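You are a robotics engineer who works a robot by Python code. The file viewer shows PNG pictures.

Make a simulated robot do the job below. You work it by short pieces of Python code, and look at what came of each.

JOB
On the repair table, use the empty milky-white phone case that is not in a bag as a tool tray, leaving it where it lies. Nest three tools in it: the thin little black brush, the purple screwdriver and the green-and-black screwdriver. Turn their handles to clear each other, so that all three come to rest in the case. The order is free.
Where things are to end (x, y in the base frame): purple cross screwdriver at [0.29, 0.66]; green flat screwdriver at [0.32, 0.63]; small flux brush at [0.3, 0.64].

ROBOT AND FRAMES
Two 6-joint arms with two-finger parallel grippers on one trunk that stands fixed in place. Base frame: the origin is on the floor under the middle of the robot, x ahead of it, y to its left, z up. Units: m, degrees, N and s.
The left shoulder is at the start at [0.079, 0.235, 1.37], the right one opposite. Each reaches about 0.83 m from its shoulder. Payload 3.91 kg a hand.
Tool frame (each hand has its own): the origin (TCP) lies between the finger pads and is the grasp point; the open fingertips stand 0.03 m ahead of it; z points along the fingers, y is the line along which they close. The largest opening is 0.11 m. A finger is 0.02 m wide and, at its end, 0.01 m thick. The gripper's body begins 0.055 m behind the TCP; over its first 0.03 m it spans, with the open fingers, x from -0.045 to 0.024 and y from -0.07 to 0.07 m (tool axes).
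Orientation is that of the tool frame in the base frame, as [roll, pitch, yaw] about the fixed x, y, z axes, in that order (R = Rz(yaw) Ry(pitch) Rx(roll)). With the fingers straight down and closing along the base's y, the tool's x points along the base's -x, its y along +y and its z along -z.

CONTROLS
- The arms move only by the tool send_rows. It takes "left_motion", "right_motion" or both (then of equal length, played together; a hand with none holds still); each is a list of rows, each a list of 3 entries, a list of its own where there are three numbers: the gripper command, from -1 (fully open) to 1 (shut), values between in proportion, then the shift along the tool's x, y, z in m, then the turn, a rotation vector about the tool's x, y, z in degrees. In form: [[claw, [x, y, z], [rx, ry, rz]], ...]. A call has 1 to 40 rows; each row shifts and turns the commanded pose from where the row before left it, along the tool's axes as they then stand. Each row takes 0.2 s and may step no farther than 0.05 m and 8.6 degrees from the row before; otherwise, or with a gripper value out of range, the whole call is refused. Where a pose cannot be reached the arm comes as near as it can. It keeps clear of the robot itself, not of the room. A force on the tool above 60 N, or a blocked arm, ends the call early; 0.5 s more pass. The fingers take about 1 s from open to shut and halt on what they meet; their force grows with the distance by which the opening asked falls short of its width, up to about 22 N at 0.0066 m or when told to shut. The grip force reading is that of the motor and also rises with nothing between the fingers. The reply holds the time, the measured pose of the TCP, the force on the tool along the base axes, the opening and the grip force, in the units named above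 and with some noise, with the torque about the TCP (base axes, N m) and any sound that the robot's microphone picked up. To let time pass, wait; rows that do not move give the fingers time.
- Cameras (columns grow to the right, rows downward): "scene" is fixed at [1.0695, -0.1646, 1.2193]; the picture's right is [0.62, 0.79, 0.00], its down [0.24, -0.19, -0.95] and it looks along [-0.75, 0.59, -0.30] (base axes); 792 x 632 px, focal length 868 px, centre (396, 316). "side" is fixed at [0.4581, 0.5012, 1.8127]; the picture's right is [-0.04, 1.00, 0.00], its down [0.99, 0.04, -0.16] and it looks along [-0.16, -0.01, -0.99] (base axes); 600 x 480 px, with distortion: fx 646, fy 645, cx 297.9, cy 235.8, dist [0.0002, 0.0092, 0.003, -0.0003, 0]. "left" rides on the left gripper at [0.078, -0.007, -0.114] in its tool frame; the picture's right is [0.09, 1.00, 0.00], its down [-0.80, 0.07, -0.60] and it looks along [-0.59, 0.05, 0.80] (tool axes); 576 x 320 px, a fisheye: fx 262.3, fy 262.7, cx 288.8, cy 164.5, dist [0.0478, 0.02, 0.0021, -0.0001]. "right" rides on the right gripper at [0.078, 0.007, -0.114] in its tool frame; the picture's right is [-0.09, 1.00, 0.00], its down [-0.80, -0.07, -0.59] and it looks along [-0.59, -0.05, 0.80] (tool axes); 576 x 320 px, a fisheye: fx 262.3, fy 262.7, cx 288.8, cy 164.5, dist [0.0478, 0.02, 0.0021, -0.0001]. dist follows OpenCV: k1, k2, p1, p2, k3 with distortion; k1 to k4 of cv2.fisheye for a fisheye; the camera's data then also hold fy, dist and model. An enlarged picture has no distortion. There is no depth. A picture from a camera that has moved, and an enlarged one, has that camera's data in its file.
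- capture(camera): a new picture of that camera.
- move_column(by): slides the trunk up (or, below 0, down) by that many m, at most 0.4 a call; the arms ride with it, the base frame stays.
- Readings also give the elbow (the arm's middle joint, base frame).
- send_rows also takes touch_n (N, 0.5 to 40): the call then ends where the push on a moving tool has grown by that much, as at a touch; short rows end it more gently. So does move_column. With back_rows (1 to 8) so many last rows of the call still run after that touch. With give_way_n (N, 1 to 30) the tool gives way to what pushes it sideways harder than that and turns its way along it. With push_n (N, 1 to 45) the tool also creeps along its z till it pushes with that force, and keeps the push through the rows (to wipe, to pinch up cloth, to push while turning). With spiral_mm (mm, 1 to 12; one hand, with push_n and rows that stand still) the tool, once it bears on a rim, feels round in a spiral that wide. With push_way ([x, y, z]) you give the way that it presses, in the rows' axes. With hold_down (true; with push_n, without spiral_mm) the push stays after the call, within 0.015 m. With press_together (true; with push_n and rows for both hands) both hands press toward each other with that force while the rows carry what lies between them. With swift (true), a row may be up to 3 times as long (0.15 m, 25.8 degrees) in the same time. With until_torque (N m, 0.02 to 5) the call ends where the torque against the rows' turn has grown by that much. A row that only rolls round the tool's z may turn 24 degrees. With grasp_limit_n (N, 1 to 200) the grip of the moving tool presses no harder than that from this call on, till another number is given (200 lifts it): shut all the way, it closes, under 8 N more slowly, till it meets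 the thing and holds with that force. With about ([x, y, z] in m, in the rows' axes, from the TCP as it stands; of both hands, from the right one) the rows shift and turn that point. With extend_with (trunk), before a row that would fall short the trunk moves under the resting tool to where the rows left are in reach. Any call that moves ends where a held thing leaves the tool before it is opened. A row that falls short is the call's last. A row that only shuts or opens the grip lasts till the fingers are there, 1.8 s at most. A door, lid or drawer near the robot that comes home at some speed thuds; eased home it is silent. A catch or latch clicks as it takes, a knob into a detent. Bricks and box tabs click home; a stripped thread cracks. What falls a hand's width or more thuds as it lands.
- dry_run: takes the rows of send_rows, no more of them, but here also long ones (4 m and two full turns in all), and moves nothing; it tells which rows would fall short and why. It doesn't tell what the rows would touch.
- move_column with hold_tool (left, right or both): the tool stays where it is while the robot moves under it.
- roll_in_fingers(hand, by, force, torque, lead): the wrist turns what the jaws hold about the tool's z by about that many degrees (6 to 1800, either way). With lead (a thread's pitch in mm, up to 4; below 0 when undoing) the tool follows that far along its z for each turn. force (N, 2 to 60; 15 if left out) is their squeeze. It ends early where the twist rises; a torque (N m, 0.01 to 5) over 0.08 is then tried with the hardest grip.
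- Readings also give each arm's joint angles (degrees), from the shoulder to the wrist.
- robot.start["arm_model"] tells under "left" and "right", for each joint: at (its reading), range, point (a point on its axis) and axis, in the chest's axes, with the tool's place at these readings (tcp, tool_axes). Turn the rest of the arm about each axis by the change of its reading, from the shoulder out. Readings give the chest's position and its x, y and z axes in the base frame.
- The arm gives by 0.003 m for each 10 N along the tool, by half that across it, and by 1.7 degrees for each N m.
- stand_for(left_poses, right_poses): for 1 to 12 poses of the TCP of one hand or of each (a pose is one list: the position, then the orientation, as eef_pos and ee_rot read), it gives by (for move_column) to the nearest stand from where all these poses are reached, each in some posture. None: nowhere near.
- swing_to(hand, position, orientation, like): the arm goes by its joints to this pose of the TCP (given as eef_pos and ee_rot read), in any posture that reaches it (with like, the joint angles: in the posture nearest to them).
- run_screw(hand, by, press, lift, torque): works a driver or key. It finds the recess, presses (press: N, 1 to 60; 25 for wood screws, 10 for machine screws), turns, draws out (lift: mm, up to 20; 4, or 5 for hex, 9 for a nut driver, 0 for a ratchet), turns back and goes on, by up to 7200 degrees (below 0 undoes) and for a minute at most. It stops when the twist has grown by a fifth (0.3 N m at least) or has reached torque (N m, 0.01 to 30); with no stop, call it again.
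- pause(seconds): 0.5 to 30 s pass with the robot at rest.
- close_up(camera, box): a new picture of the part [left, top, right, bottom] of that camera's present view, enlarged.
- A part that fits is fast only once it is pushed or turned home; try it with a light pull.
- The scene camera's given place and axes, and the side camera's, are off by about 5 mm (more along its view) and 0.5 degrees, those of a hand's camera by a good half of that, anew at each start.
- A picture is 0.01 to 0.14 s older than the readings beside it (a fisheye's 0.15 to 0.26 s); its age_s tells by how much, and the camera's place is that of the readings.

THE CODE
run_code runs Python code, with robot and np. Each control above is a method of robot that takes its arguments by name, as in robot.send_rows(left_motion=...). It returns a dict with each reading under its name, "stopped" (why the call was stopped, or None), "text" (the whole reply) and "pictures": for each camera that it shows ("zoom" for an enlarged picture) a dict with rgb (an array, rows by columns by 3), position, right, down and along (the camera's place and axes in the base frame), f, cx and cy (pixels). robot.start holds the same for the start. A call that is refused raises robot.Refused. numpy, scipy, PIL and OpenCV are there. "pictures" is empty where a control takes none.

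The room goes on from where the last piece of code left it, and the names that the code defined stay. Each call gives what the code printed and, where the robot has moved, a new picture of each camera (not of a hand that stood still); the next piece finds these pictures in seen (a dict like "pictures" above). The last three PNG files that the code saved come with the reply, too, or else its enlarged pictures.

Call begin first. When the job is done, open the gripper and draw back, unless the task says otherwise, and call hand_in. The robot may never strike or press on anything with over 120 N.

Request:
begin()

```text
The code runs in /workdir/runs/start0.
t: 0.0
left_eef_pos: [0.3512, 0.4448, 1.0415]
left_ee_rot: [-179.8, -0.1, 179.9]
left_force: [-0.1, -0.6, -0.1]
left_wrist_torque: [-0.04, -0.02, -0.02]
left_finger_gap: 0.1097
left_finger_force: 0.0
left_joint angles: [-5.3, 60.7, 0.0, 118.5, 61.5, -98.7, 23.6]
left_elbow: [0.0767, 0.5402, 1.1992]
right_eef_pos: [0.6161, 0.0416, 1.1299]
right_ee_rot: [-179.9, -0.2, -179.9]
right_force: [-0.4, 0.0, 0.6]
right_wrist_torque: [-0.03, -0.02, 0.0]
right_finger_gap: 0.1096
right_finger_force: 0.0
right_joint angles: [62.3, -17.2, 0.0, 56.3, -1.5, -115.2, 26.9]
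right_elbow: [0.3682, -0.0834, 1.2175]
trunk travel left (down, up): [-0.865, 0.075]
chest position: [0.0057, 0.0032, 1.369]
chest axes: [[1.0, 0.0004, -0.0037], [-0.0004, 1.0, -0.0026], [0.0037, 0.0026, 1.0]]
at 0 s; pictures: scene, right, left, side
```

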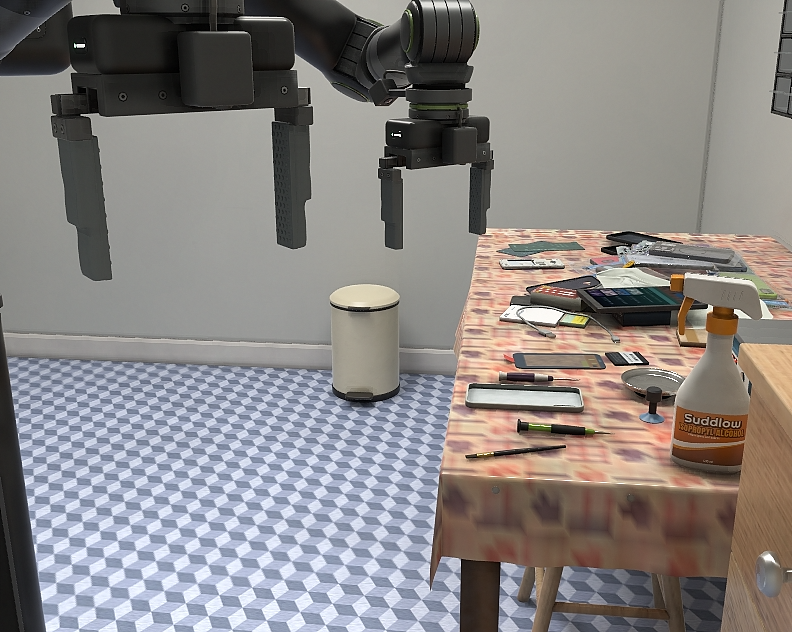

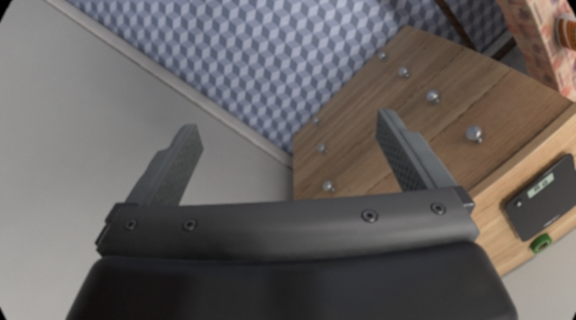

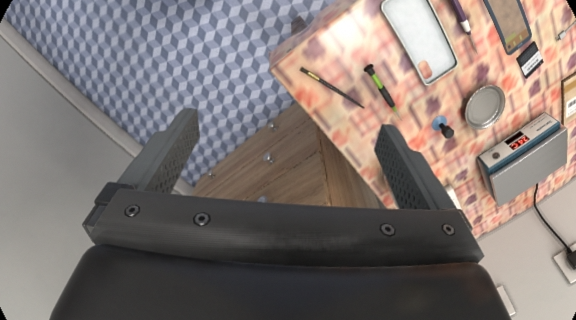

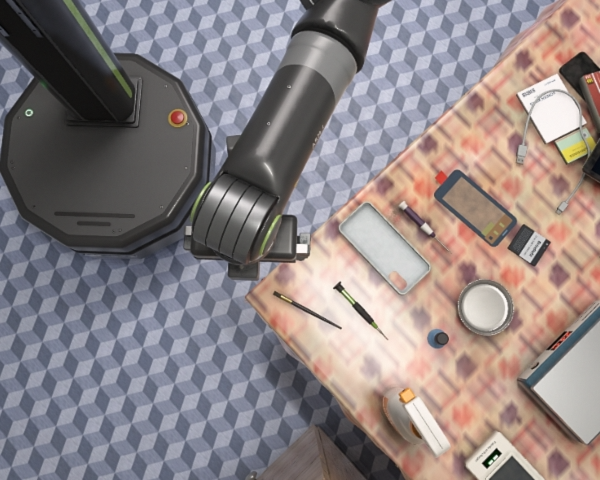

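```python
import json
print({k:(v if k not in('pictures','arm_model') else '') for k,v in robot.start.items()})
for k,p in robot.start['pictures'].items():
    print(k,{a:b for a,b in p.items() if a!='rgb'})
from PIL import Image
z=robot.close_up(camera='side',box=[260,170,480,350]); Image.fromarray(z['pictures']['zoom']['rgb']).save('a.png'); za=z['pictures']['zoom']
print({a:b for a,b in za.items() if a!='rgb'}, za['rgb'].shape)
z=robot.close_up(camera='scene',box=[440,340,660,490]); Image.fromarray(z['pictures']['zoom']['rgb']).save('b.png'); zb=z['pictures']['zoom']
print({a:b for a,b in zb.items() if a!='rgb'}, zb['rgb'].shape)
```

```text
{'stopped': None, 'text': 't: 0.0\nleft_eef_pos: [0.3512, 0.4448, 1.0415]\nleft_ee_rot: [-179.8, -0.1, 179.9]\nleft_force: [-0.1, -0.6, -0.1]\nleft_wrist_torque: [-0.04, -0.02, -0.02]\nleft_finger_gap: 0.1097\nleft_finger_force: 0.0\nleft_joint angles: [-5.3, 60.7, 0.0, 118.5, 61.5, -98.7, 23.6]\nleft_elbow: [0.0767, 0.5402, 1.1992]\nright_eef_pos: [0.6161, 0.0416, 1.1299]\nright_ee_rot: [-179.9, -0.2, -179.9]\nright_force: [-0.4, 0.0, 0.6]\nright_wrist_torque: [-0.03, -0.02, 0.0]\nright_finger_gap: 0.1096\nright_finger_force: 0.0\nright_joint angles: [62.3, -17.2, 0.0, 56.3, -1.5, -115.2, 26.9]\nright_elbow: [0.3682, -0.0834, 1.2175]\ntrunk travel left (down, up): [-0.865, 0.075]\nchest position: [0.0057, 0.0032, 1.369]\nchest axes: [[1.0, 0.0004, -0.0037], [-0.0004, 1.0, -0.0026], [0.0037, 0.0026, 1.0]]', 't': 0.0, 'left_eef_pos': [0.3512, 0.4448, 1.0415], 'left_ee_rot': [-179.8, -0.1, 179.9], 'left_force': [-0.1, -0.6, -0.1], 'left_wrist_torque': [-0.04, -0.02, -0.02], 'left_finger_gap': 0.1097, 'left_finger_force': 0.0, 'left_joint angles': [-5.3, 60.7, 0.0, 118.5, 61.5, -98.7, 23.6], 'left_elbow': [0.0767, 0.5402, 1.1992], 'right_eef_pos':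 [0.6161, 0.0416, 1.1299], 'right_ee_rot': [-179.9, -0.2, -179.9], 'right_force': [-0.4, 0.0, 0.6], 'right_wrist_torque': [-0.03, -0.02, 0.0], 'right_finger_gap': 0.1096, 'right_finger_force': 0.0, 'right_joint angles': [62.3, -17.2, 0.0, 56.3, -1.5, -115.2, 26.9], 'right_elbow': [0.3682, -0.0834, 1.2175], 'trunk travel left (down, up)': [-0.865, 0.075], 'chest position': [0.0057, 0.0032, 1.369], 'chest axes': [[1.0, 0.0004, -0.0037], [-0.0004, 1.0, -0.0026], [0.0037, 0.0026, 1.0]], 'pictures': '', 'arm_model': ''}
scene {'position': array([ 1.0695, -0.1646,  1.2193]), 'right': array([0.6184, 0.7859, 0.    ]), 'down': array([ 0.2383, -0.1875, -0.9529]), 'along': array([-0.7489,  0.5893, -0.3032]), 'f': 868.2, 'cx': 396.0, 'cy': 316.0, 'age_s': 0.078}
right {'position': array([0.537 , 0.0473, 1.244 ]), 'right': array([ 8.790e-02,  9.961e-01, -3.000e-04]), 'down': array([ 0.8021, -0.0706,  0.5931]), 'along': array([ 0.5908, -0.0524, -0.8052]), 'f': 262.3, 'cx': 288.8, 'cy': 164.5, 'fy': 262.7, 'dist': array([ 0.0478,  0.02  ,  0.0021, -0.0001]), 'model': 'fisheye', 'age_s': 0.166}
left {'position': array([0.2732, 0.4383, 1.1531]), 'right': array([-0.0886,  0.9961, -0.0017]), 'down': array([0.8017, 0.0722, 0.5934]), 'along': array([ 0.5912,  0.0512, -0.8048]), 'f': 262.3, 'cx': 288.8, 'cy': 164.5, 'fy': 262.7, 'dist': array([ 0.0478,  0.02  ,  0.0021, -0.0001]), 'model': 'fisheye', 'age_s': 0.251}
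side {'position': array([0.4581, 0.5012, 1.8127]), 'right': array([-0.0369,  0.9993,  0.    ]), 'down': array([ 0.9866,  0.0365, -0.1591]), 'along': array([-0.159 , -0.0059, -0.9873]), 'f': 646.0, 'cx': 297.9, 'cy': 235.8, 'fy': 645.0, 'dist': array([ 0.0002,  0.0092,  0.003 , -0.0003,  0.    ]), 'model': 'radial', 'age_s': 0.084}
{'position': array([0.4581, 0.5012, 1.8127]), 'right': array([-0.0369,  0.9993,  0.    ]), 'down': array([ 0.9866,  0.0365, -0.1591]), 'along': array([-0.159 , -0.0059, -0.9873]), 'f': 1715.3, 'cx': 108.3, 'cy': 175.4, 'age_s': 0.084} (479, 600, 3)
{'position': array([ 1.0695, -0.1646,  1.2193]), 'right': array([0.6184, 0.7859, 0.    ]), 'down': array([ 0.2383, -0.1875, -0.9529]), 'along': array([-0.7489,  0.5893, -0.3032]), 'f': 3125.5, 'cx': -158.4, 'cy': -40.4, 'age_s': 0.078} (632, 792, 3)
at 0 s; pictures: a.png, b.png
```

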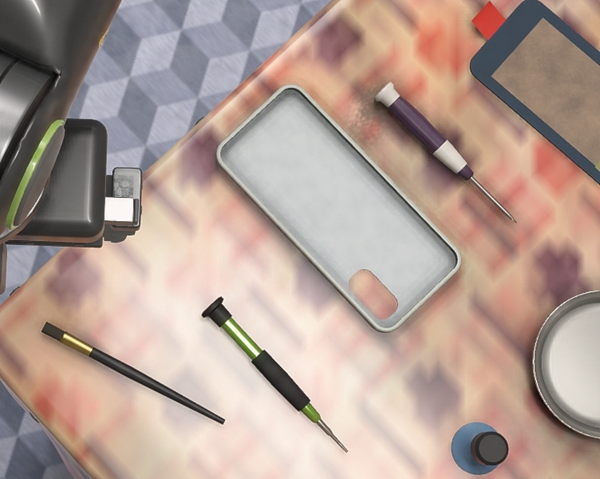

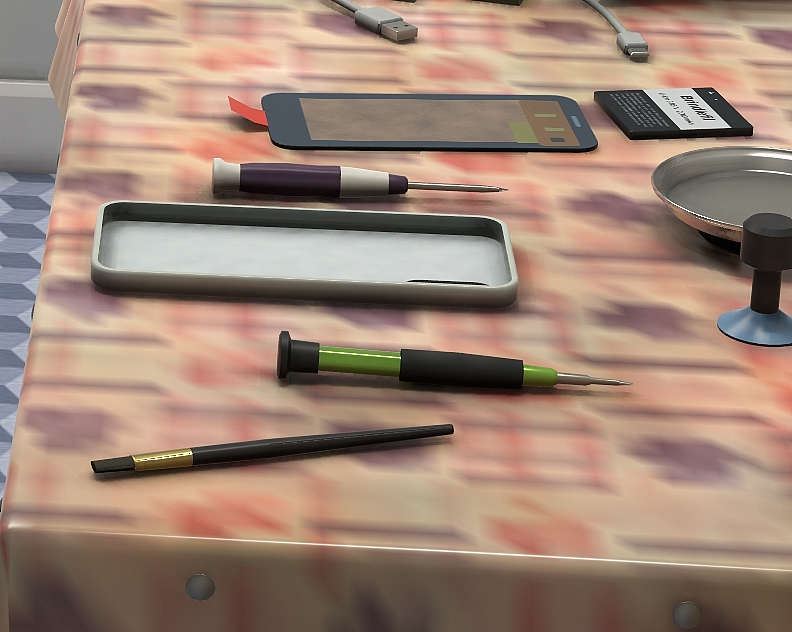

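```python
import cv2
from scipy.spatial.transform import Rotation as Rot
def ray(c,u,v):
    fx=c['f']; fy=c.get('fy',fx)
    K=np.array([[fx,0,c['cx']],[0,fy,c['cy']],[0,0,1.]])
    m=c.get('model')
    if m=='fisheye':
        x,y=cv2.fisheye.undistortPoints(np.array([[[u,v]]],float),K,np.array(c['dist'],float))[0,0]
    elif m=='radial':
        x,y=cv2.undistortPoints(np.array([[[u,v]]],float),K,np.array(c['dist'],float))[0,0]
    else:
        x,y=(u-c['cx'])/fx,(v-c['cy'])/fy
    d=x*np.array(c['right'])+y*np.array(c['down'])+np.array(c['along'])
    return np.array(c['position'],float),d/np.linalg.norm(d)
def tri(*rs):
    A=np.zeros((3,3));b=np.zeros(3)
    for o,d in rs:
        M=np.eye(3)-np.outer(d,d);A+=M;b+=M@o
    p=np.linalg.solve(A,b)
    return p,[float(np.linalg.norm(np.cross(p-o,d))) for o,d in rs]
def onz(c,u,v,z):
    o,d=ray(c,u,v); return o+d*(z-o[2])/d[2]
def proj(c,p):
    q=np.array(p)-np.array(c['position']); x=q@c['right'];y=q@c['down'];z=q@c['along']
    fx=c['f'];fy=c.get('fy',fx)
    if c.get('model')=='fisheye':
        r=np.hypot(x,y);th=np.arctan2(r,z);k=c['dist'];td=th*(1+k[0]*th**2+k[1]*th**4+k[2]*th**6+k[3]*th**8)
        return np.array([c['cx']+fx*td*x/r,c['cy']+fy*td*y/r])
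    return np.array([c['cx']+fx*x/z,c['cy']+fy*y/z])
np.set_printoptions(precision=4,suppress=True)
for n,a,b in [('gtip',(347,452),(632,383)),('gcap',(211,307),(281,355)),('bend',(224,421),(453,429)),('bbr',(44,327),(92,466)),('ptip',(516,222),(508,189)),('pcap',(382,90),(214,176))]:
    print(n,*tri(ray(za,*a),ray(zb,*b)))
```

```text
gtip [0.4593 0.652  0.7528] [0.0083526635050618, 0.008352663505061943]
gcap [0.3742 0.5669 0.7574] [0.00858196984702142, 0.00858196984702137]
bend [0.4436 0.577  0.7524] [0.00890300736418619, 0.008903007364186297]
bbr [0.3894 0.4644 0.7529] [0.008110795479407514, 0.008110795479407632]
ptip [0.3148 0.7558 0.7537] [0.009469848746026787, 0.009469848746026875]
pcap [0.2341 0.6714 0.7555] [0.009535945512304063, 0.00953594551230403]
at 0 s; pictures: none, as the robot has not moved
```

```python
print(robot.start['arm_model']['left'])
S={'r':robot.start,'g':-1.0}
def Rm(rpy): return Rot.from_euler('xyz',rpy,degrees=True)
def down(yaw,): return Rm([180,0,yaw])
def cur():
    r=S['r']; return np.array(r['left_eef_pos']),Rm(r['left_ee_rot'])
def mkrows(p0,R0,p1,R1,g,step=0.03,rstep=6,n=None):
    p1=np.array(p1,float)
    rv=(R0.inv()*R1).as_rotvec()
    if n is None: n=int(max(1,np.ceil(np.linalg.norm(p1-p0)/step),np.ceil(np.degrees(np.linalg.norm(rv))/rstep)))
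    rows=[];R=R0
    for i in range(n):
        rows.append([float(g),[float(x) for x in R.inv().apply((p1-p0)/n)],[float(x) for x in np.degrees(rv/n)]])
        R=R*Rot.from_rotvec(rv/n)
    return rows
def show(r):
    print('t',r['t'],'pos',r['left_eef_pos'],'rot',r['left_ee_rot'],'F',r['left_force'],'gap',r['left_finger_gap'],'gf',r['left_finger_force'],'stop',r['stopped'], 'J',r['left_joint angles'])
    for l in r['text'].split('\n'):
        if not l.startswith(('t:','left_','right_','trunk tr','chest')): print('   ',l)
def send(rows,**k):
    r=robot.send_rows(left_motion=rows,**k); S['r']=r; show(r); return r
def go(p,R=None,g=None,step=0.03,rstep=6,**k):
    p0,R0=cur()
    if R is None: R=R0
    if g is not None: S['g']=g
    return send(mkrows(p0,R0,p,R,S['g'],step,rstep),**k)
def dry(p,R):
    p0,R0=cur(); print(robot.dry_run(left_motion=mkrows(p0,R0,p,R,S['g']))['text'])
for yaw in (225,):
    print(robot.stand_for(left_poses=[[0.30,0.645,0.78,180,0,yaw-360],[0.41,0.605,0.78,180,0,yaw-360],[0.415,0.52,0.78,180,0,yaw-340],[0.265,0.705,0.78,180,0,yaw-360],[0.3,0.645,0.9,180,0,yaw-360]])['text'])
print(robot.stand_for(left_poses=[[0.30,0.645,0.78,180,0,45],[0.30,0.645,0.88,180,0,45]])['text'])
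dry([0.33,0.62,0.90],down(225))
```

```text
{'at': [-5.32, 60.72, 0.0, 118.49, 61.46, -98.69, 23.55], 'range': [[-66.0, 170.0], [-23.0, 147.0], [0.0, 0.0], [2.0, 144.0], [-164.0, 164.0], [-115.0, 115.0], [-172.0, 172.0]], 'point': [[0.0749, 0.1614, 0.0009], [0.0733, 0.2314, 0.0011], [0.0668, 0.3231, -0.0497], [0.0715, 0.5374, -0.17], [0.1639, 0.5162, -0.1649], [0.3424, 0.4381, -0.1343], [0.3427, 0.4383, -0.1893]], 'axis': [[0.0009, -0.9683, -0.2499], [0.996, 0.0232, -0.086], [0.0, 0.0, 0.0], [-0.0639, -0.4875, -0.8708], [-0.9051, 0.3959, -0.1553], [-0.3999, -0.9165, -0.0063], [-0.0065, -0.004, 1.0]], 'slides': [False, False, False, False, False, False, False], 'tcp': [0.3436, 0.4389, -0.3243], 'tool_axes': [[-1.0, 0.0003, -0.0065], [0.0003, 1.0, 0.004], [0.0065, 0.004, -1.0]]}
by: -0.1
by: -0.1
every row is in reach
at 0 s; pictures: scene, side
```

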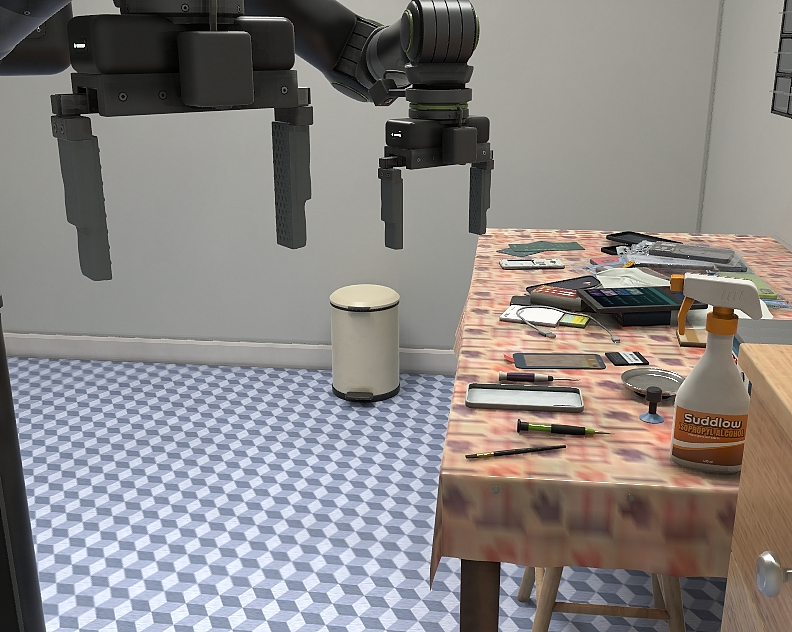

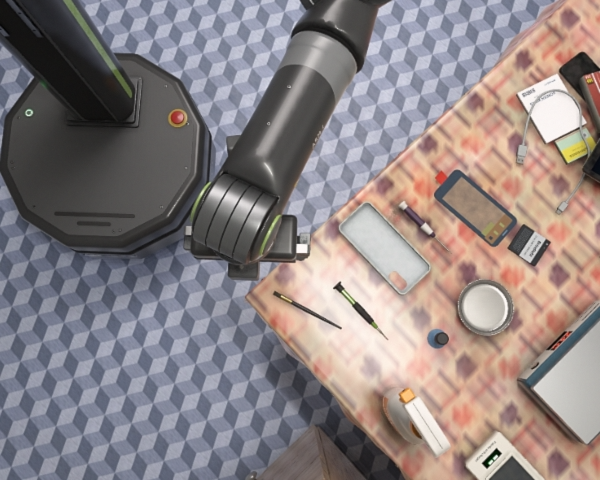

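```python
r=robot.move_column(by=-0.12); S['r']=r; show(r); print(r['right_eef_pos'])
go([0.33,0.62,0.90],down(225))
```

```text
t 2.0 pos [0.3503, 0.4447, 0.9199] rot [-179.8, -0.1, 179.9] F [-0.3, -0.3, 0.7] gap 0.1097 gf 0.1 stop None J [-5.4, 60.3, 0.0, 118.2, 61.0, -98.7, 23.2]
[0.6143, 0.0401, 1.0125]
t 4.2 pos [0.3304, 0.6191, 0.9011] rot [-180.0, 0.0, -134.8] F [-1.0, -0.1, -0.1] gap 0.1097 gf 0.0 stop None J [-16.0, 77.1, 0.0, 89.8, 77.6, -74.3, 40.9]
    left joints allow a turn about the tool's z of: [210.0, -130.0]
at 4 s; pictures: scene, right, left, side
```

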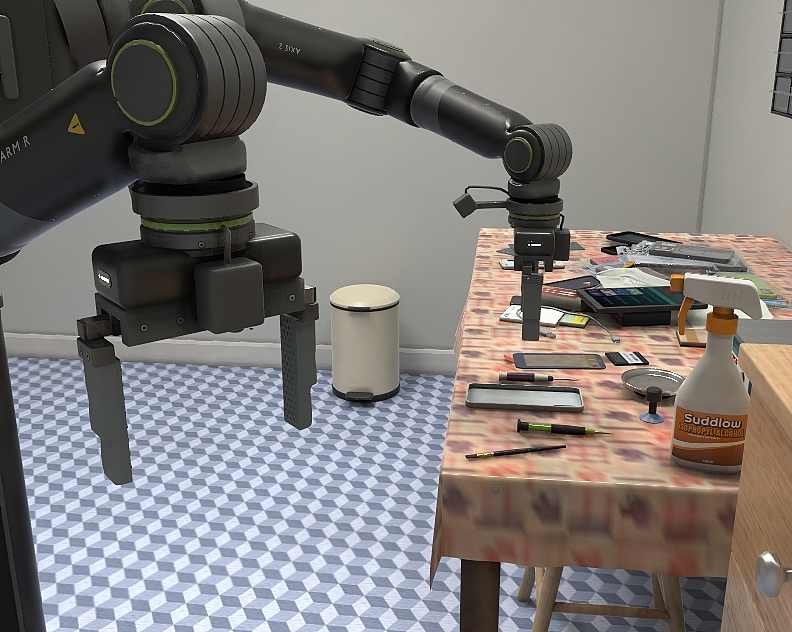

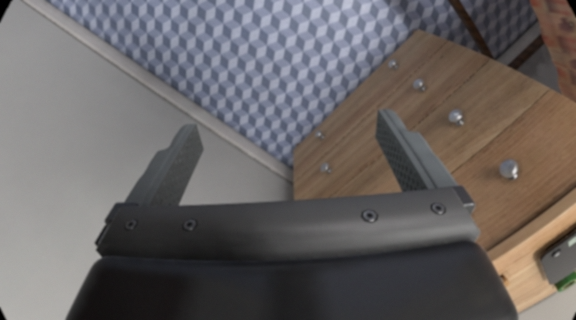

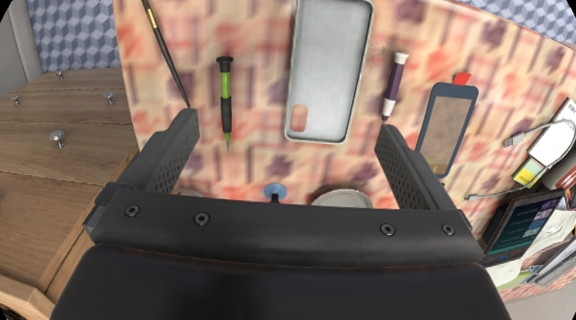

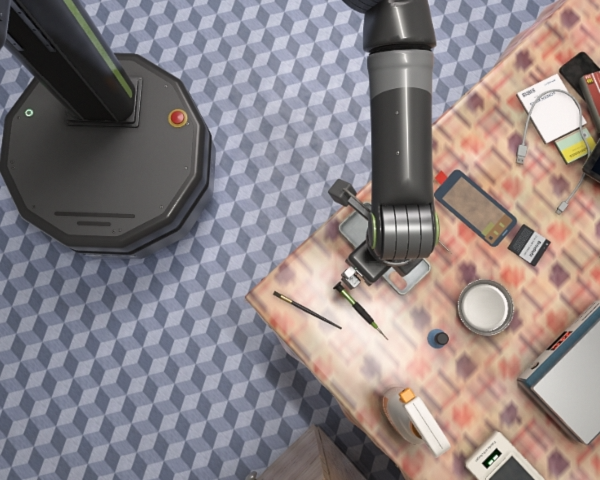

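```python
def cu(cam,box,name=None):
    z=robot.close_up(camera=cam,box=box)['pictures']['zoom']
    if name: Image.fromarray(z['rgb']).save(name)
    return z
V={}
go([0.285,0.60,0.89],down(225))
V[1]=cu('left',[190,10,420,200],'v1.png')
go([0.37,0.56,0.87],down(225))
V[2]=cu('left',[180,0,410,190],'v2.png')
go([0.25,0.665,0.87],down(225))
V[3]=cu('left',[170,0,400,190],'v3.png')
for k in V: print({a:b for a,b in V[k].items() if a!='rgb'},V[k]['rgb'].shape)
```

```text
t 5.1 pos [0.2855, 0.6008, 0.8897] rot [-180.0, 0.2, -134.9] F [-1.2, -0.2, 0.5] gap 0.1097 gf 0.1 stop None J [-29.6, 83.1, 0.0, 97.8, 80.7, -62.1, 46.0]
    left joints allow a turn about the tool's z of: [210.0, -120.0]
t 7.2 pos [0.3687, 0.5575, 0.8711] rot [-180.0, 0.1, -134.9] F [0.2, -0.2, -0.9] gap 0.1097 gf 0.0 stop None J [-5.6, 63.0, 0.0, 93.7, 62.5, -86.0, 47.0]
    left joints allow a turn about the tool's z of: [210.0, -120.0]
t 9.2 pos [0.2508, 0.6659, 0.8712] rot [-179.9, -0.1, -135.4] F [1.0, 0.5, 0.1] gap 0.1097 gf 0.0 stop None J [-33.1, 82.4, 0.0, 84.8, 88.2, -57.6, 29.3]
    left joints allow a turn about the tool's z of: [200.0, -140.0]
{'position': array([0.2345, 0.5395, 1.0017]), 'right': array([-0.7671,  0.6415,  0.0012]), 'down': array([0.5157, 0.6155, 0.5961]), 'along': array([ 0.3817,  0.4579, -0.8029]), 'f': 555.6, 'cx': 242.3, 'cy': 443.3, 'age_s': 0.228} (576, 576, 3)
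{'position': array([0.3178, 0.4975, 0.9864]), 'right': array([-0.7671,  0.6416,  0.0007]), 'down': array([0.5157, 0.6158, 0.5958]), 'along': array([ 0.3817,  0.4573, -0.8032]), 'f': 549.0, 'cx': 270.3, 'cy': 466.3, 'age_s': 0.245} (576, 576, 3)
{'position': array([0.2005, 0.606 , 0.9846]), 'right': array([-0.7625,  0.647 , -0.0003]), 'down': array([0.5207, 0.614 , 0.5933]), 'along': array([ 0.384 ,  0.4522, -0.805 ]), 'f': 549.5, 'cx': 298.5, 'cy': 465.9, 'age_s': 0.228} (576, 576, 3)
at 9 s; pictures: scene, left, side, v1.png, v2.png, v3.png
```

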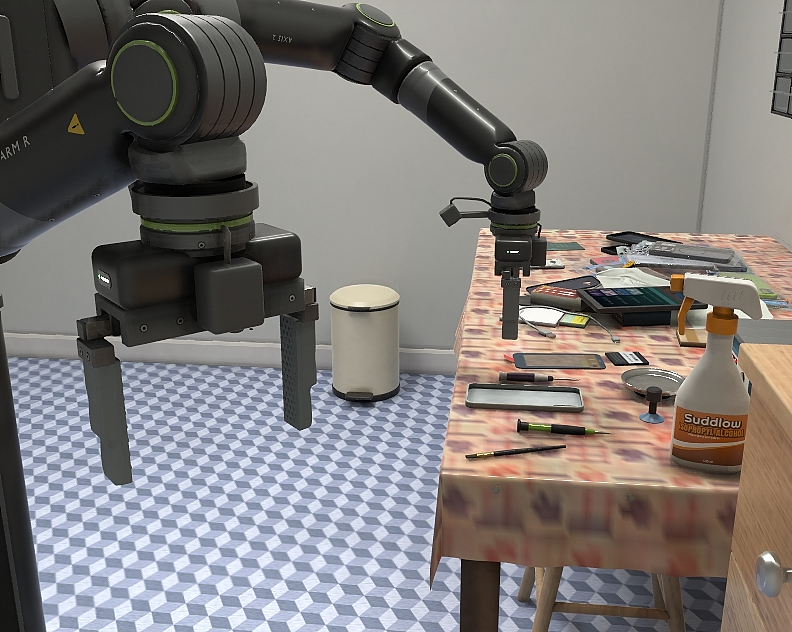

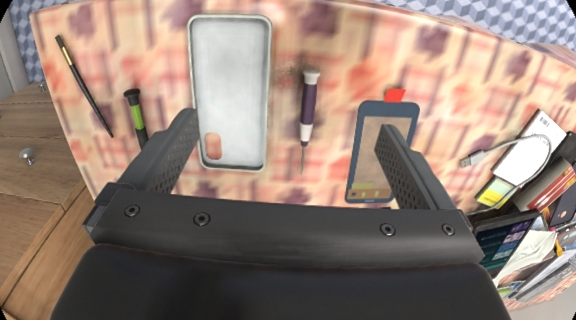

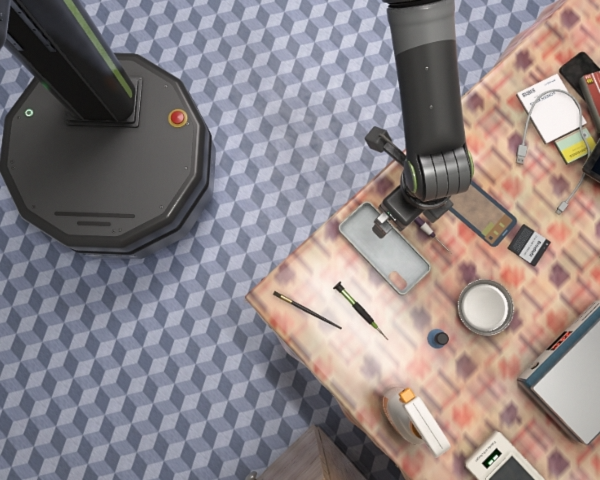

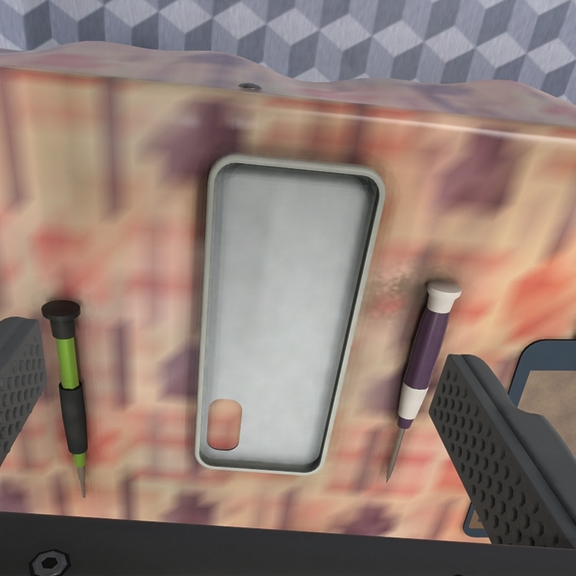

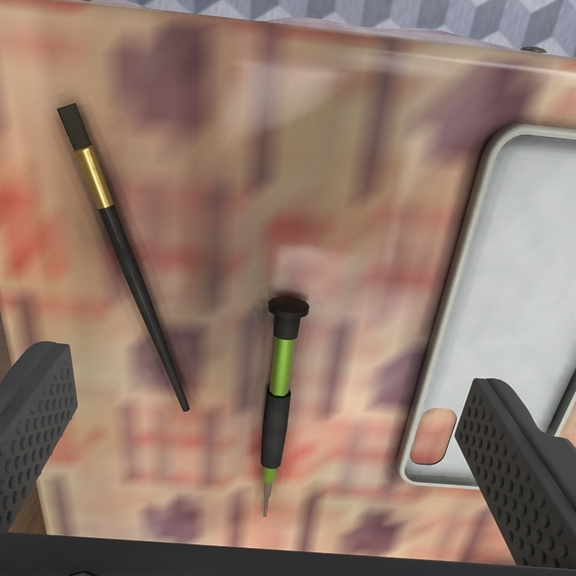

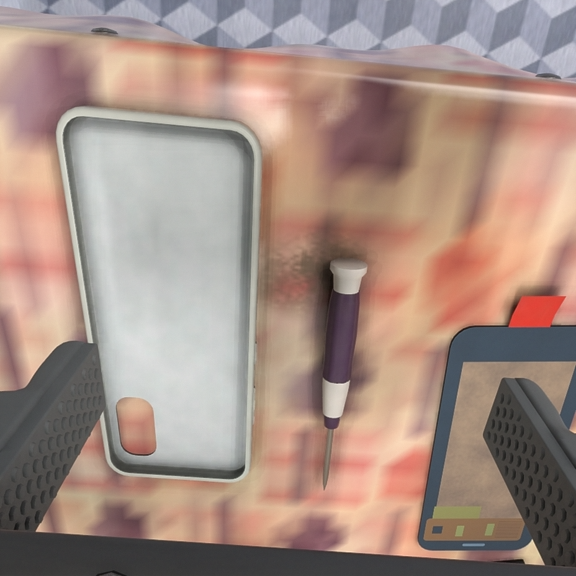

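```python
print('gtip',*tri(ray(V[1],83.5,497),ray(V[2],265,517)))
print('ptip',*tri(ray(V[1],387,484),ray(V[3],325,491)))
print('hole',*tri(ray(V[1],225,424),ray(V[2],434,436),ray(V[3],137,426)))
print('gcap',*tri(ray(V[1],62,309),ray(V[2],289,306)))
print('pcap',*tri(ray(V[1],444,287),ray(V[3],349,266)))
U=np.array([1,1,0])/2**.5; W=np.array([-1,1,0])/2**.5; O=np.array([0.305,0.645,0])
def uw(p): q=np.array(p)-O; return np.array([q@U,q@W,p[2]])
def xyz(u,w,z): return O+u*U+w*W+np.array([0,0,z])
def ortho(c,z,ur=(-0.12,0.14),wr=(-0.2,0.12),s=3000,name=None,grid=0.02):
    ws=np.arange(wr[0],wr[1],1/s);us=np.arange(ur[0],ur[1],1/s)
    P=O+us[:,None,None]*U+ws[None,:,None]*W+np.array([0,0,z])
    q=P-np.array(c['position']);x=q@c['right'];y=q@c['down'];zz=q@c['along']
    if c.get('model')=='fisheye':
        r=np.hypot(x,y);th=np.arctan2(r,zz);k=c['dist'];td=th*(1+k[0]*th**2+k[1]*th**4+k[2]*th**6+k[3]*th**8)
        mx=c['cx']+c['f']*td*x/r;my=c['cy']+c['fy']*td*y/r
    else: mx=c['cx']+c['f']*x/zz;my=c['cy']+c['f']*y/zz
    im=cv2.remap(np.ascontiguousarray(c['rgb']),mx.astype('f4'),my.astype('f4'),cv2.INTER_CUBIC)
    ov=im.copy()
    for g in np.arange(-0.4,0.4,grid):
        X=int(round((g-wr[0])*s));Y=int(round((g-ur[0])*s))
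        cv2.line(ov,(X,0),(X,im.shape[0]),(0,255,255),1);cv2.line(ov,(0,Y),(im.shape[1],Y),(0,255,255),1)
    im=cv2.addWeighted(im,.7,ov,.3,0)
    for g in np.arange(-0.4,0.4,grid):
        X=int(round((g-wr[0])*s));Y=int(round((g-ur[0])*s))
        cv2.putText(im,'%d'%round(g*1000),(X+2,12),0,0.4,(0,0,255),1);cv2.putText(im,'%d'%round(g*1000),(2,Y-2),0,0.4,(0,0,255),1)
    if name: Image.fromarray(im).save(name)
    return im
for k in V: ortho(V[k],0.756,name='o%d.png'%k)
```

```text
gtip [0.4494 0.6505 0.7579] [0.0020447210167299054, 0.0020447210167298634]
ptip [0.3035 0.7483 0.7665] [0.0011444556183294074, 0.001144455618329354]
hole [0.3507 0.6634 0.7594] [0.0021488035335823098, 0.001146428139794397, 0.0010398358110437884]
gcap [0.365  0.5663 0.7588] [0.00106054299677521, 0.0010605429967755948]
pcap [0.2257 0.6669 0.7652] [0.0018030295799573513, 0.0018030295799572995]
at 9 s; pictures: o1.png, o2.png, o3.png
```

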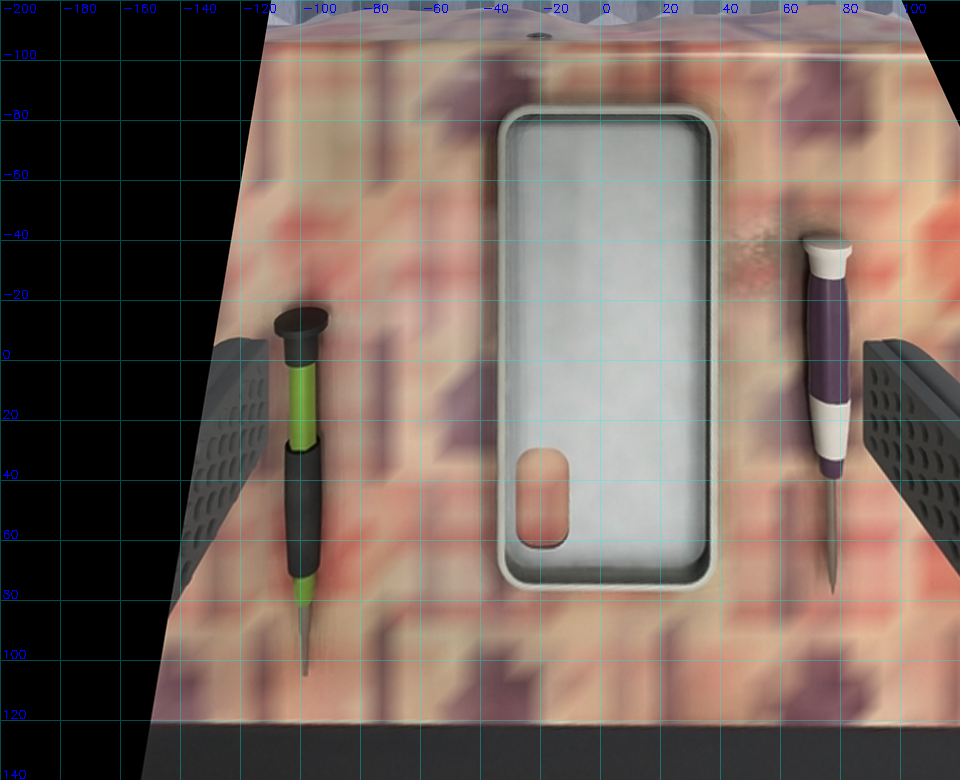

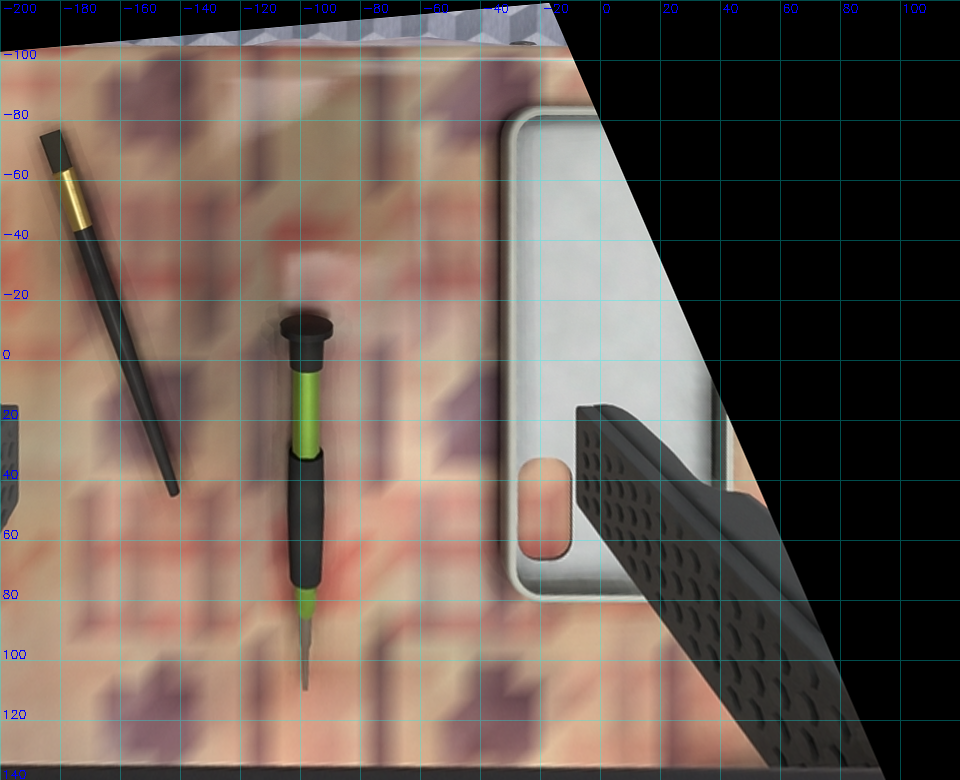

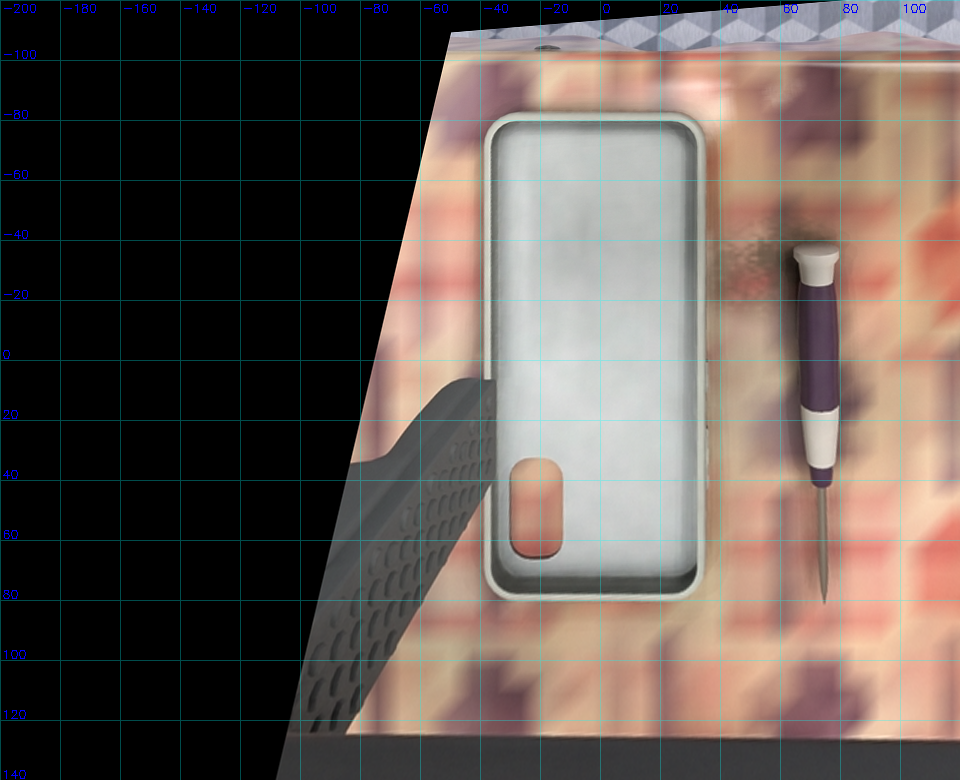

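```python
P0=robot.start['pictures']
print('nozzle',*tri(ray(P0['side'],405,393),ray(P0['scene'],673,283)))
print('back',*tri(ray(P0['side'],441,449),ray(P0['scene'],760,305)))
def gcmd(gap): return 1-2*gap/0.11
def hold(n=3,g=None,**k):
    if g is not None: S['g']=g
    return send([[float(S['g']),[0,0,0],[0,0,0]]]*n,**k)
go(xyz(-0.018,-0.1635,0.87),down(243.7),g=gcmd(0.028))
go(xyz(-0.018,-0.1635,0.815),down(243.7))
hold(3)
V[4]=cu('left',[190,0,390,200],'v4.png')
ortho(V[4],0.758,ur=(-0.1,0.08),wr=(-0.24,-0.08),s=4000,name='o4.png',grid=0.01)
print(uw(cur()[0]))
```

```text
nozzle [0.5256 0.645  0.9619] [0.0068244383873254395, 0.0068244383873252695]
back [0.5983 0.6965 0.9433] [0.009645481465290479, 0.009645481465290333]
t 11.6 pos [0.407, 0.5188, 0.87] rot [179.7, 0.0, -116.2] F [0.1, 0.7, 0.5] gap 0.028 gf 0.1 stop None J [2.8, 54.1, 0.0, 93.8, 54.1, -95.0, 67.5]
    left joints allow a turn about the tool's z of: [240.0, -100.0]
t 12.5 pos [0.4073, 0.5146, 0.8127] rot [179.7, 0.0, -116.3] F [-0.4, 0.4, 0.2] gap 0.028 gf 0.2 stop None J [2.8, 47.1, 0.0, 87.2, 46.9, -90.9, 62.4]
    left joints allow a turn about the tool's z of: [230.0, -110.0]
t 13.4 pos [0.4071, 0.5146, 0.8131] rot [179.8, 0.0, -116.3] F [0.2, -0.9, -0.3] gap 0.028 gf 0.1 stop None J [2.8, 47.2, 0.0, 87.3, 47.0, -90.9, 62.5]
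    left joints allow a turn about the tool's z of: [230.0, -110.0]
[-0.02   -0.1644  0.8131]
at 13 s; pictures: scene, left, side, v4.png, o4.png
```

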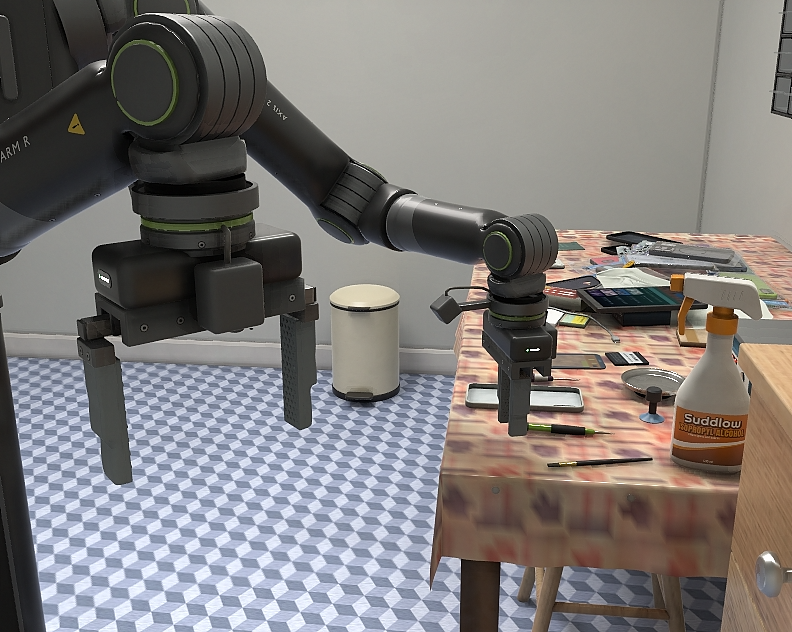

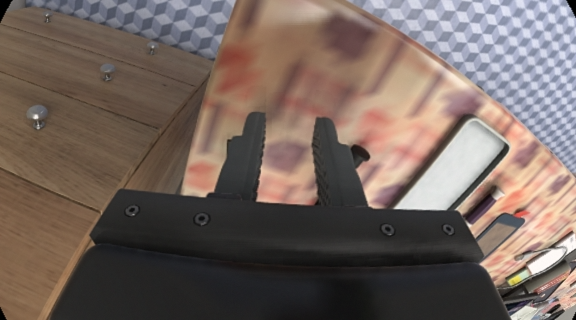

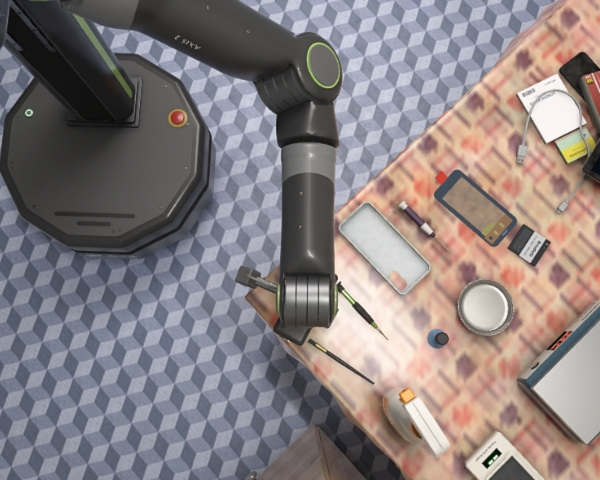

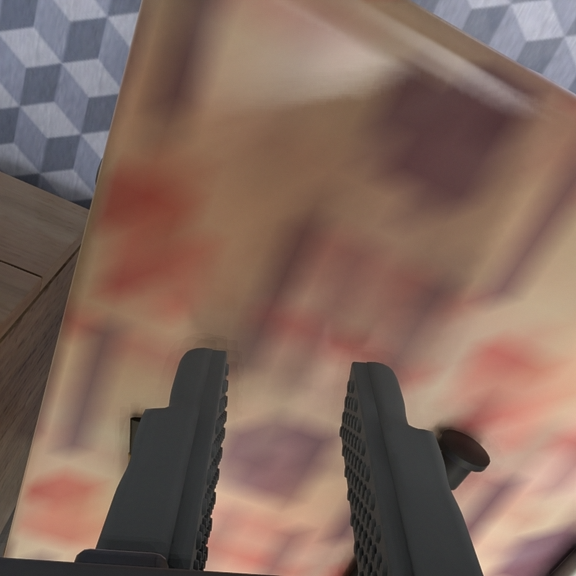

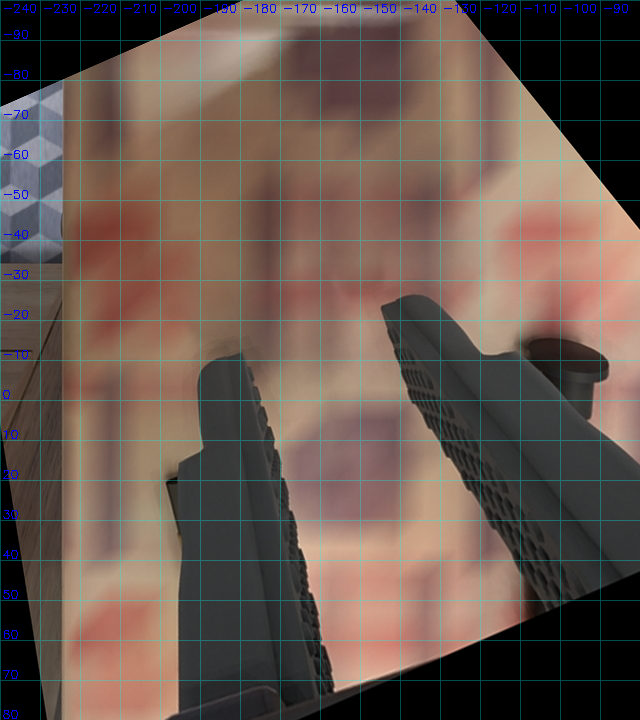

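```python
go(xyz(0.0,-0.165,0.88),down(240),g=gcmd(0.07))
hold(4)
V[5]=cu('left',[190,20,390,220],'v5.png')
ortho(V[5],0.758,ur=(-0.04,0.18),wr=(-0.24,-0.06),s=4000,name='o5.png',grid=0.01)
zs=cu('side',[280,290,470,470],'zs.png')
```

```text
t 14.7 pos [0.422, 0.5292, 0.881] rot [-179.8, 0.1, -119.8] F [-0.6, -0.9, -0.3] gap 0.0699 gf 0.0 stop None J [5.6, 55.0, 0.0, 91.0, 55.1, -95.5, 62.5]
    left joints allow a turn about the tool's z of: [230.0, -110.0]
t 15.5 pos [0.4218, 0.5292, 0.8808] rot [-179.8, 0.1, -119.7] F [0.2, 0.2, 0.8] gap 0.0699 gf 0.0 stop None J [5.5, 55.0, 0.0, 91.0, 55.1, -95.5, 62.5]
    left joints allow a turn about the tool's z of: [230.0, -110.0]
at 16 s; pictures: scene, left, side, v5.png, o5.png, zs.png
```

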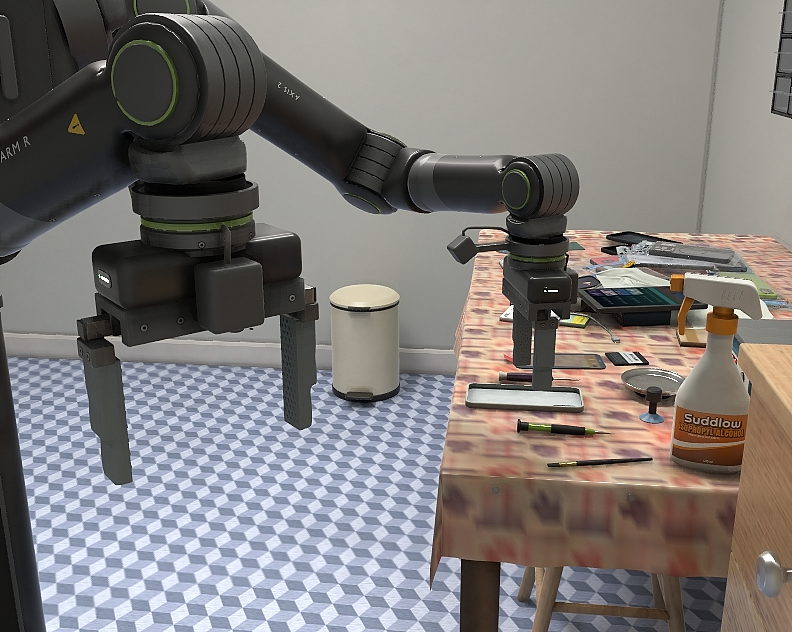

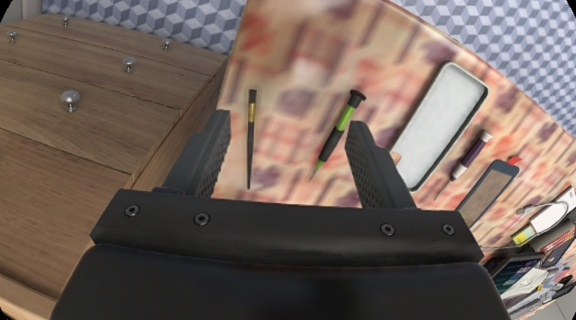

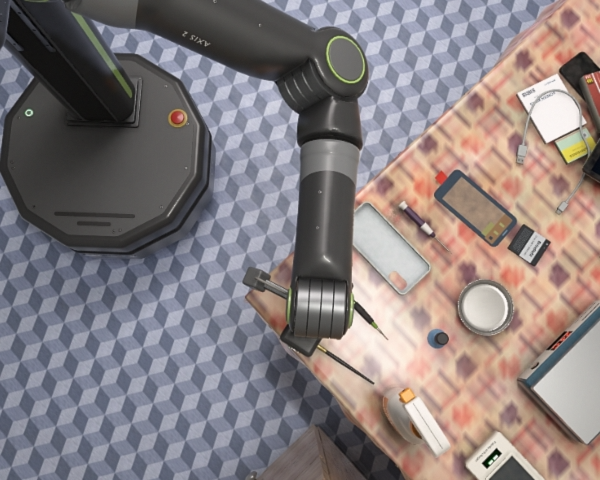

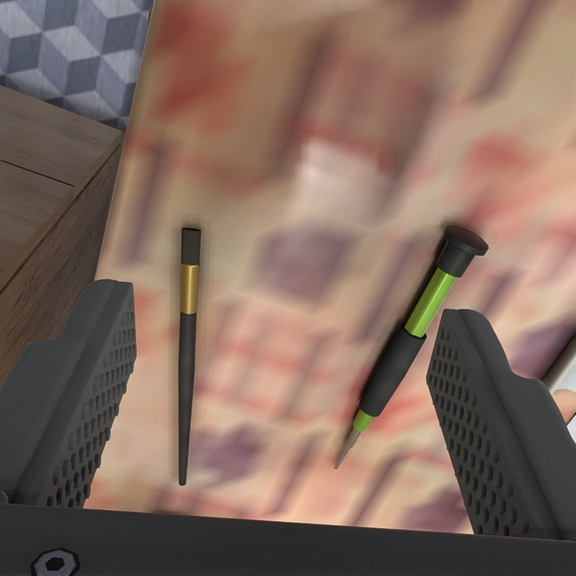

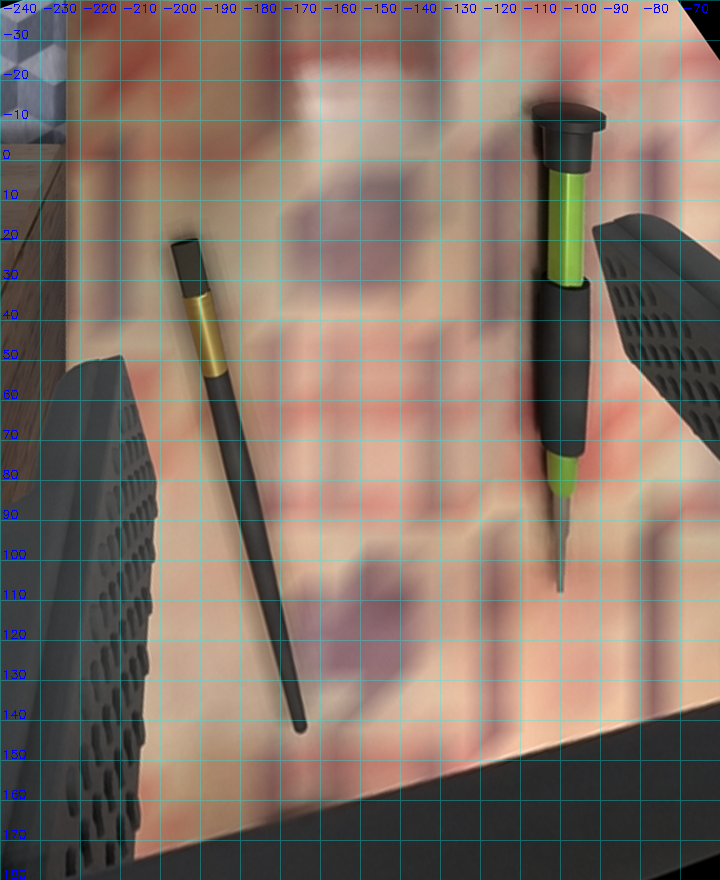

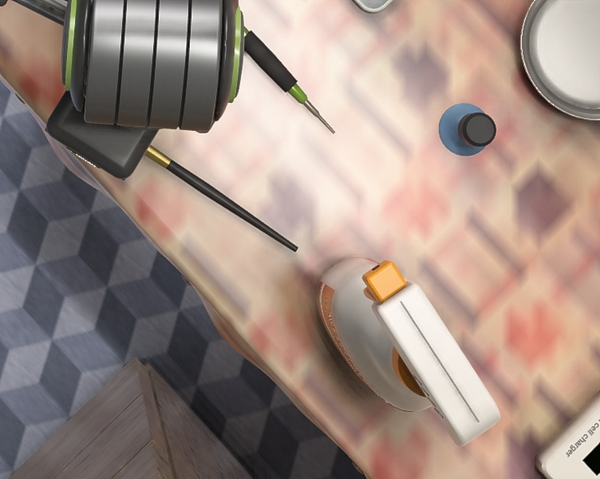

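```python
c,e=tri(ray(P0['side'],316,425),ray(P0['scene'],741,344));print('dresser corner',c,e,uw(c))
print('grasp',xyz(0.066,-0.183,0.785))
# finger tip check for hand-camera offset
p,R=cur()
for sy in(-1,1):
    print([proj(V[5],p+R.apply([sx*0.01,sy*0.035,0.03])) for sx in (1,-1)])
```

```text
dresser corner [0.6121 0.5559 0.9344] [0.05183313673523248, 0.05183313673523226] [ 0.1542 -0.2802  0.9344]
grasp [0.4811 0.5623 0.785 ]
[array([139.0523, 283.1168]), array([142.4746, 356.9146])]
[array([434.5944, 306.6602]), array([417.3368, 377.2328])]
at 16 s; pictures: none, as the robot has not moved
```

```python
print(onz(P0['side'],316,425,0))
go(xyz(0.066,-0.183,0.86),down(238.4),g=gcmd(0.028),step=0.02)
go(xyz(0.066,-0.183,0.812),down(238.4),step=0.015)
hold(3)
V[6]=cu('left',[210,20,370,200],'v6.png')
ortho(V[6],0.758,ur=(0.0,0.16),wr=(-0.24,-0.12),s=5000,name='o6.png',grid=0.01)
print(uw(cur()[0]))
```

```text
[0.6836 0.5586 0.    ]
t 17.1 pos [0.4821, 0.5628, 0.8595] rot [-179.9, -0.3, -121.6] F [-1.0, 0.6, -0.2] gap 0.0278 gf 0.1 stop None J [18.2, 49.1, 0.0, 70.5, 47.1, -94.4, 48.1]
    left joints allow a turn about the tool's z of: [220.0, -120.0]
t 18.3 pos [0.4796, 0.5612, 0.8124] rot [180.0, 0.0, -121.8] F [0.4, -0.4, -0.5] gap 0.0278 gf 0.0 stop None J [18.1, 45.0, 0.0, 63.8, 43.0, -88.3, 44.5]
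    left joints allow a turn about the tool's z of: [210.0, -120.0]
t 19.0 pos [0.4795, 0.5611, 0.8127] rot [180.0, 0.1, -121.7] F [-0.3, 0.7, -0.9] gap 0.0278 gf 0.1 stop None J [18.1, 45.0, 0.0, 63.9, 43.0, -88.3, 44.5]
    left joints allow a turn about the tool's z of: [210.0, -120.0]
[ 0.0641 -0.1827  0.8127]
at 19 s; pictures: scene, left, side, v6.png, o6.png
```

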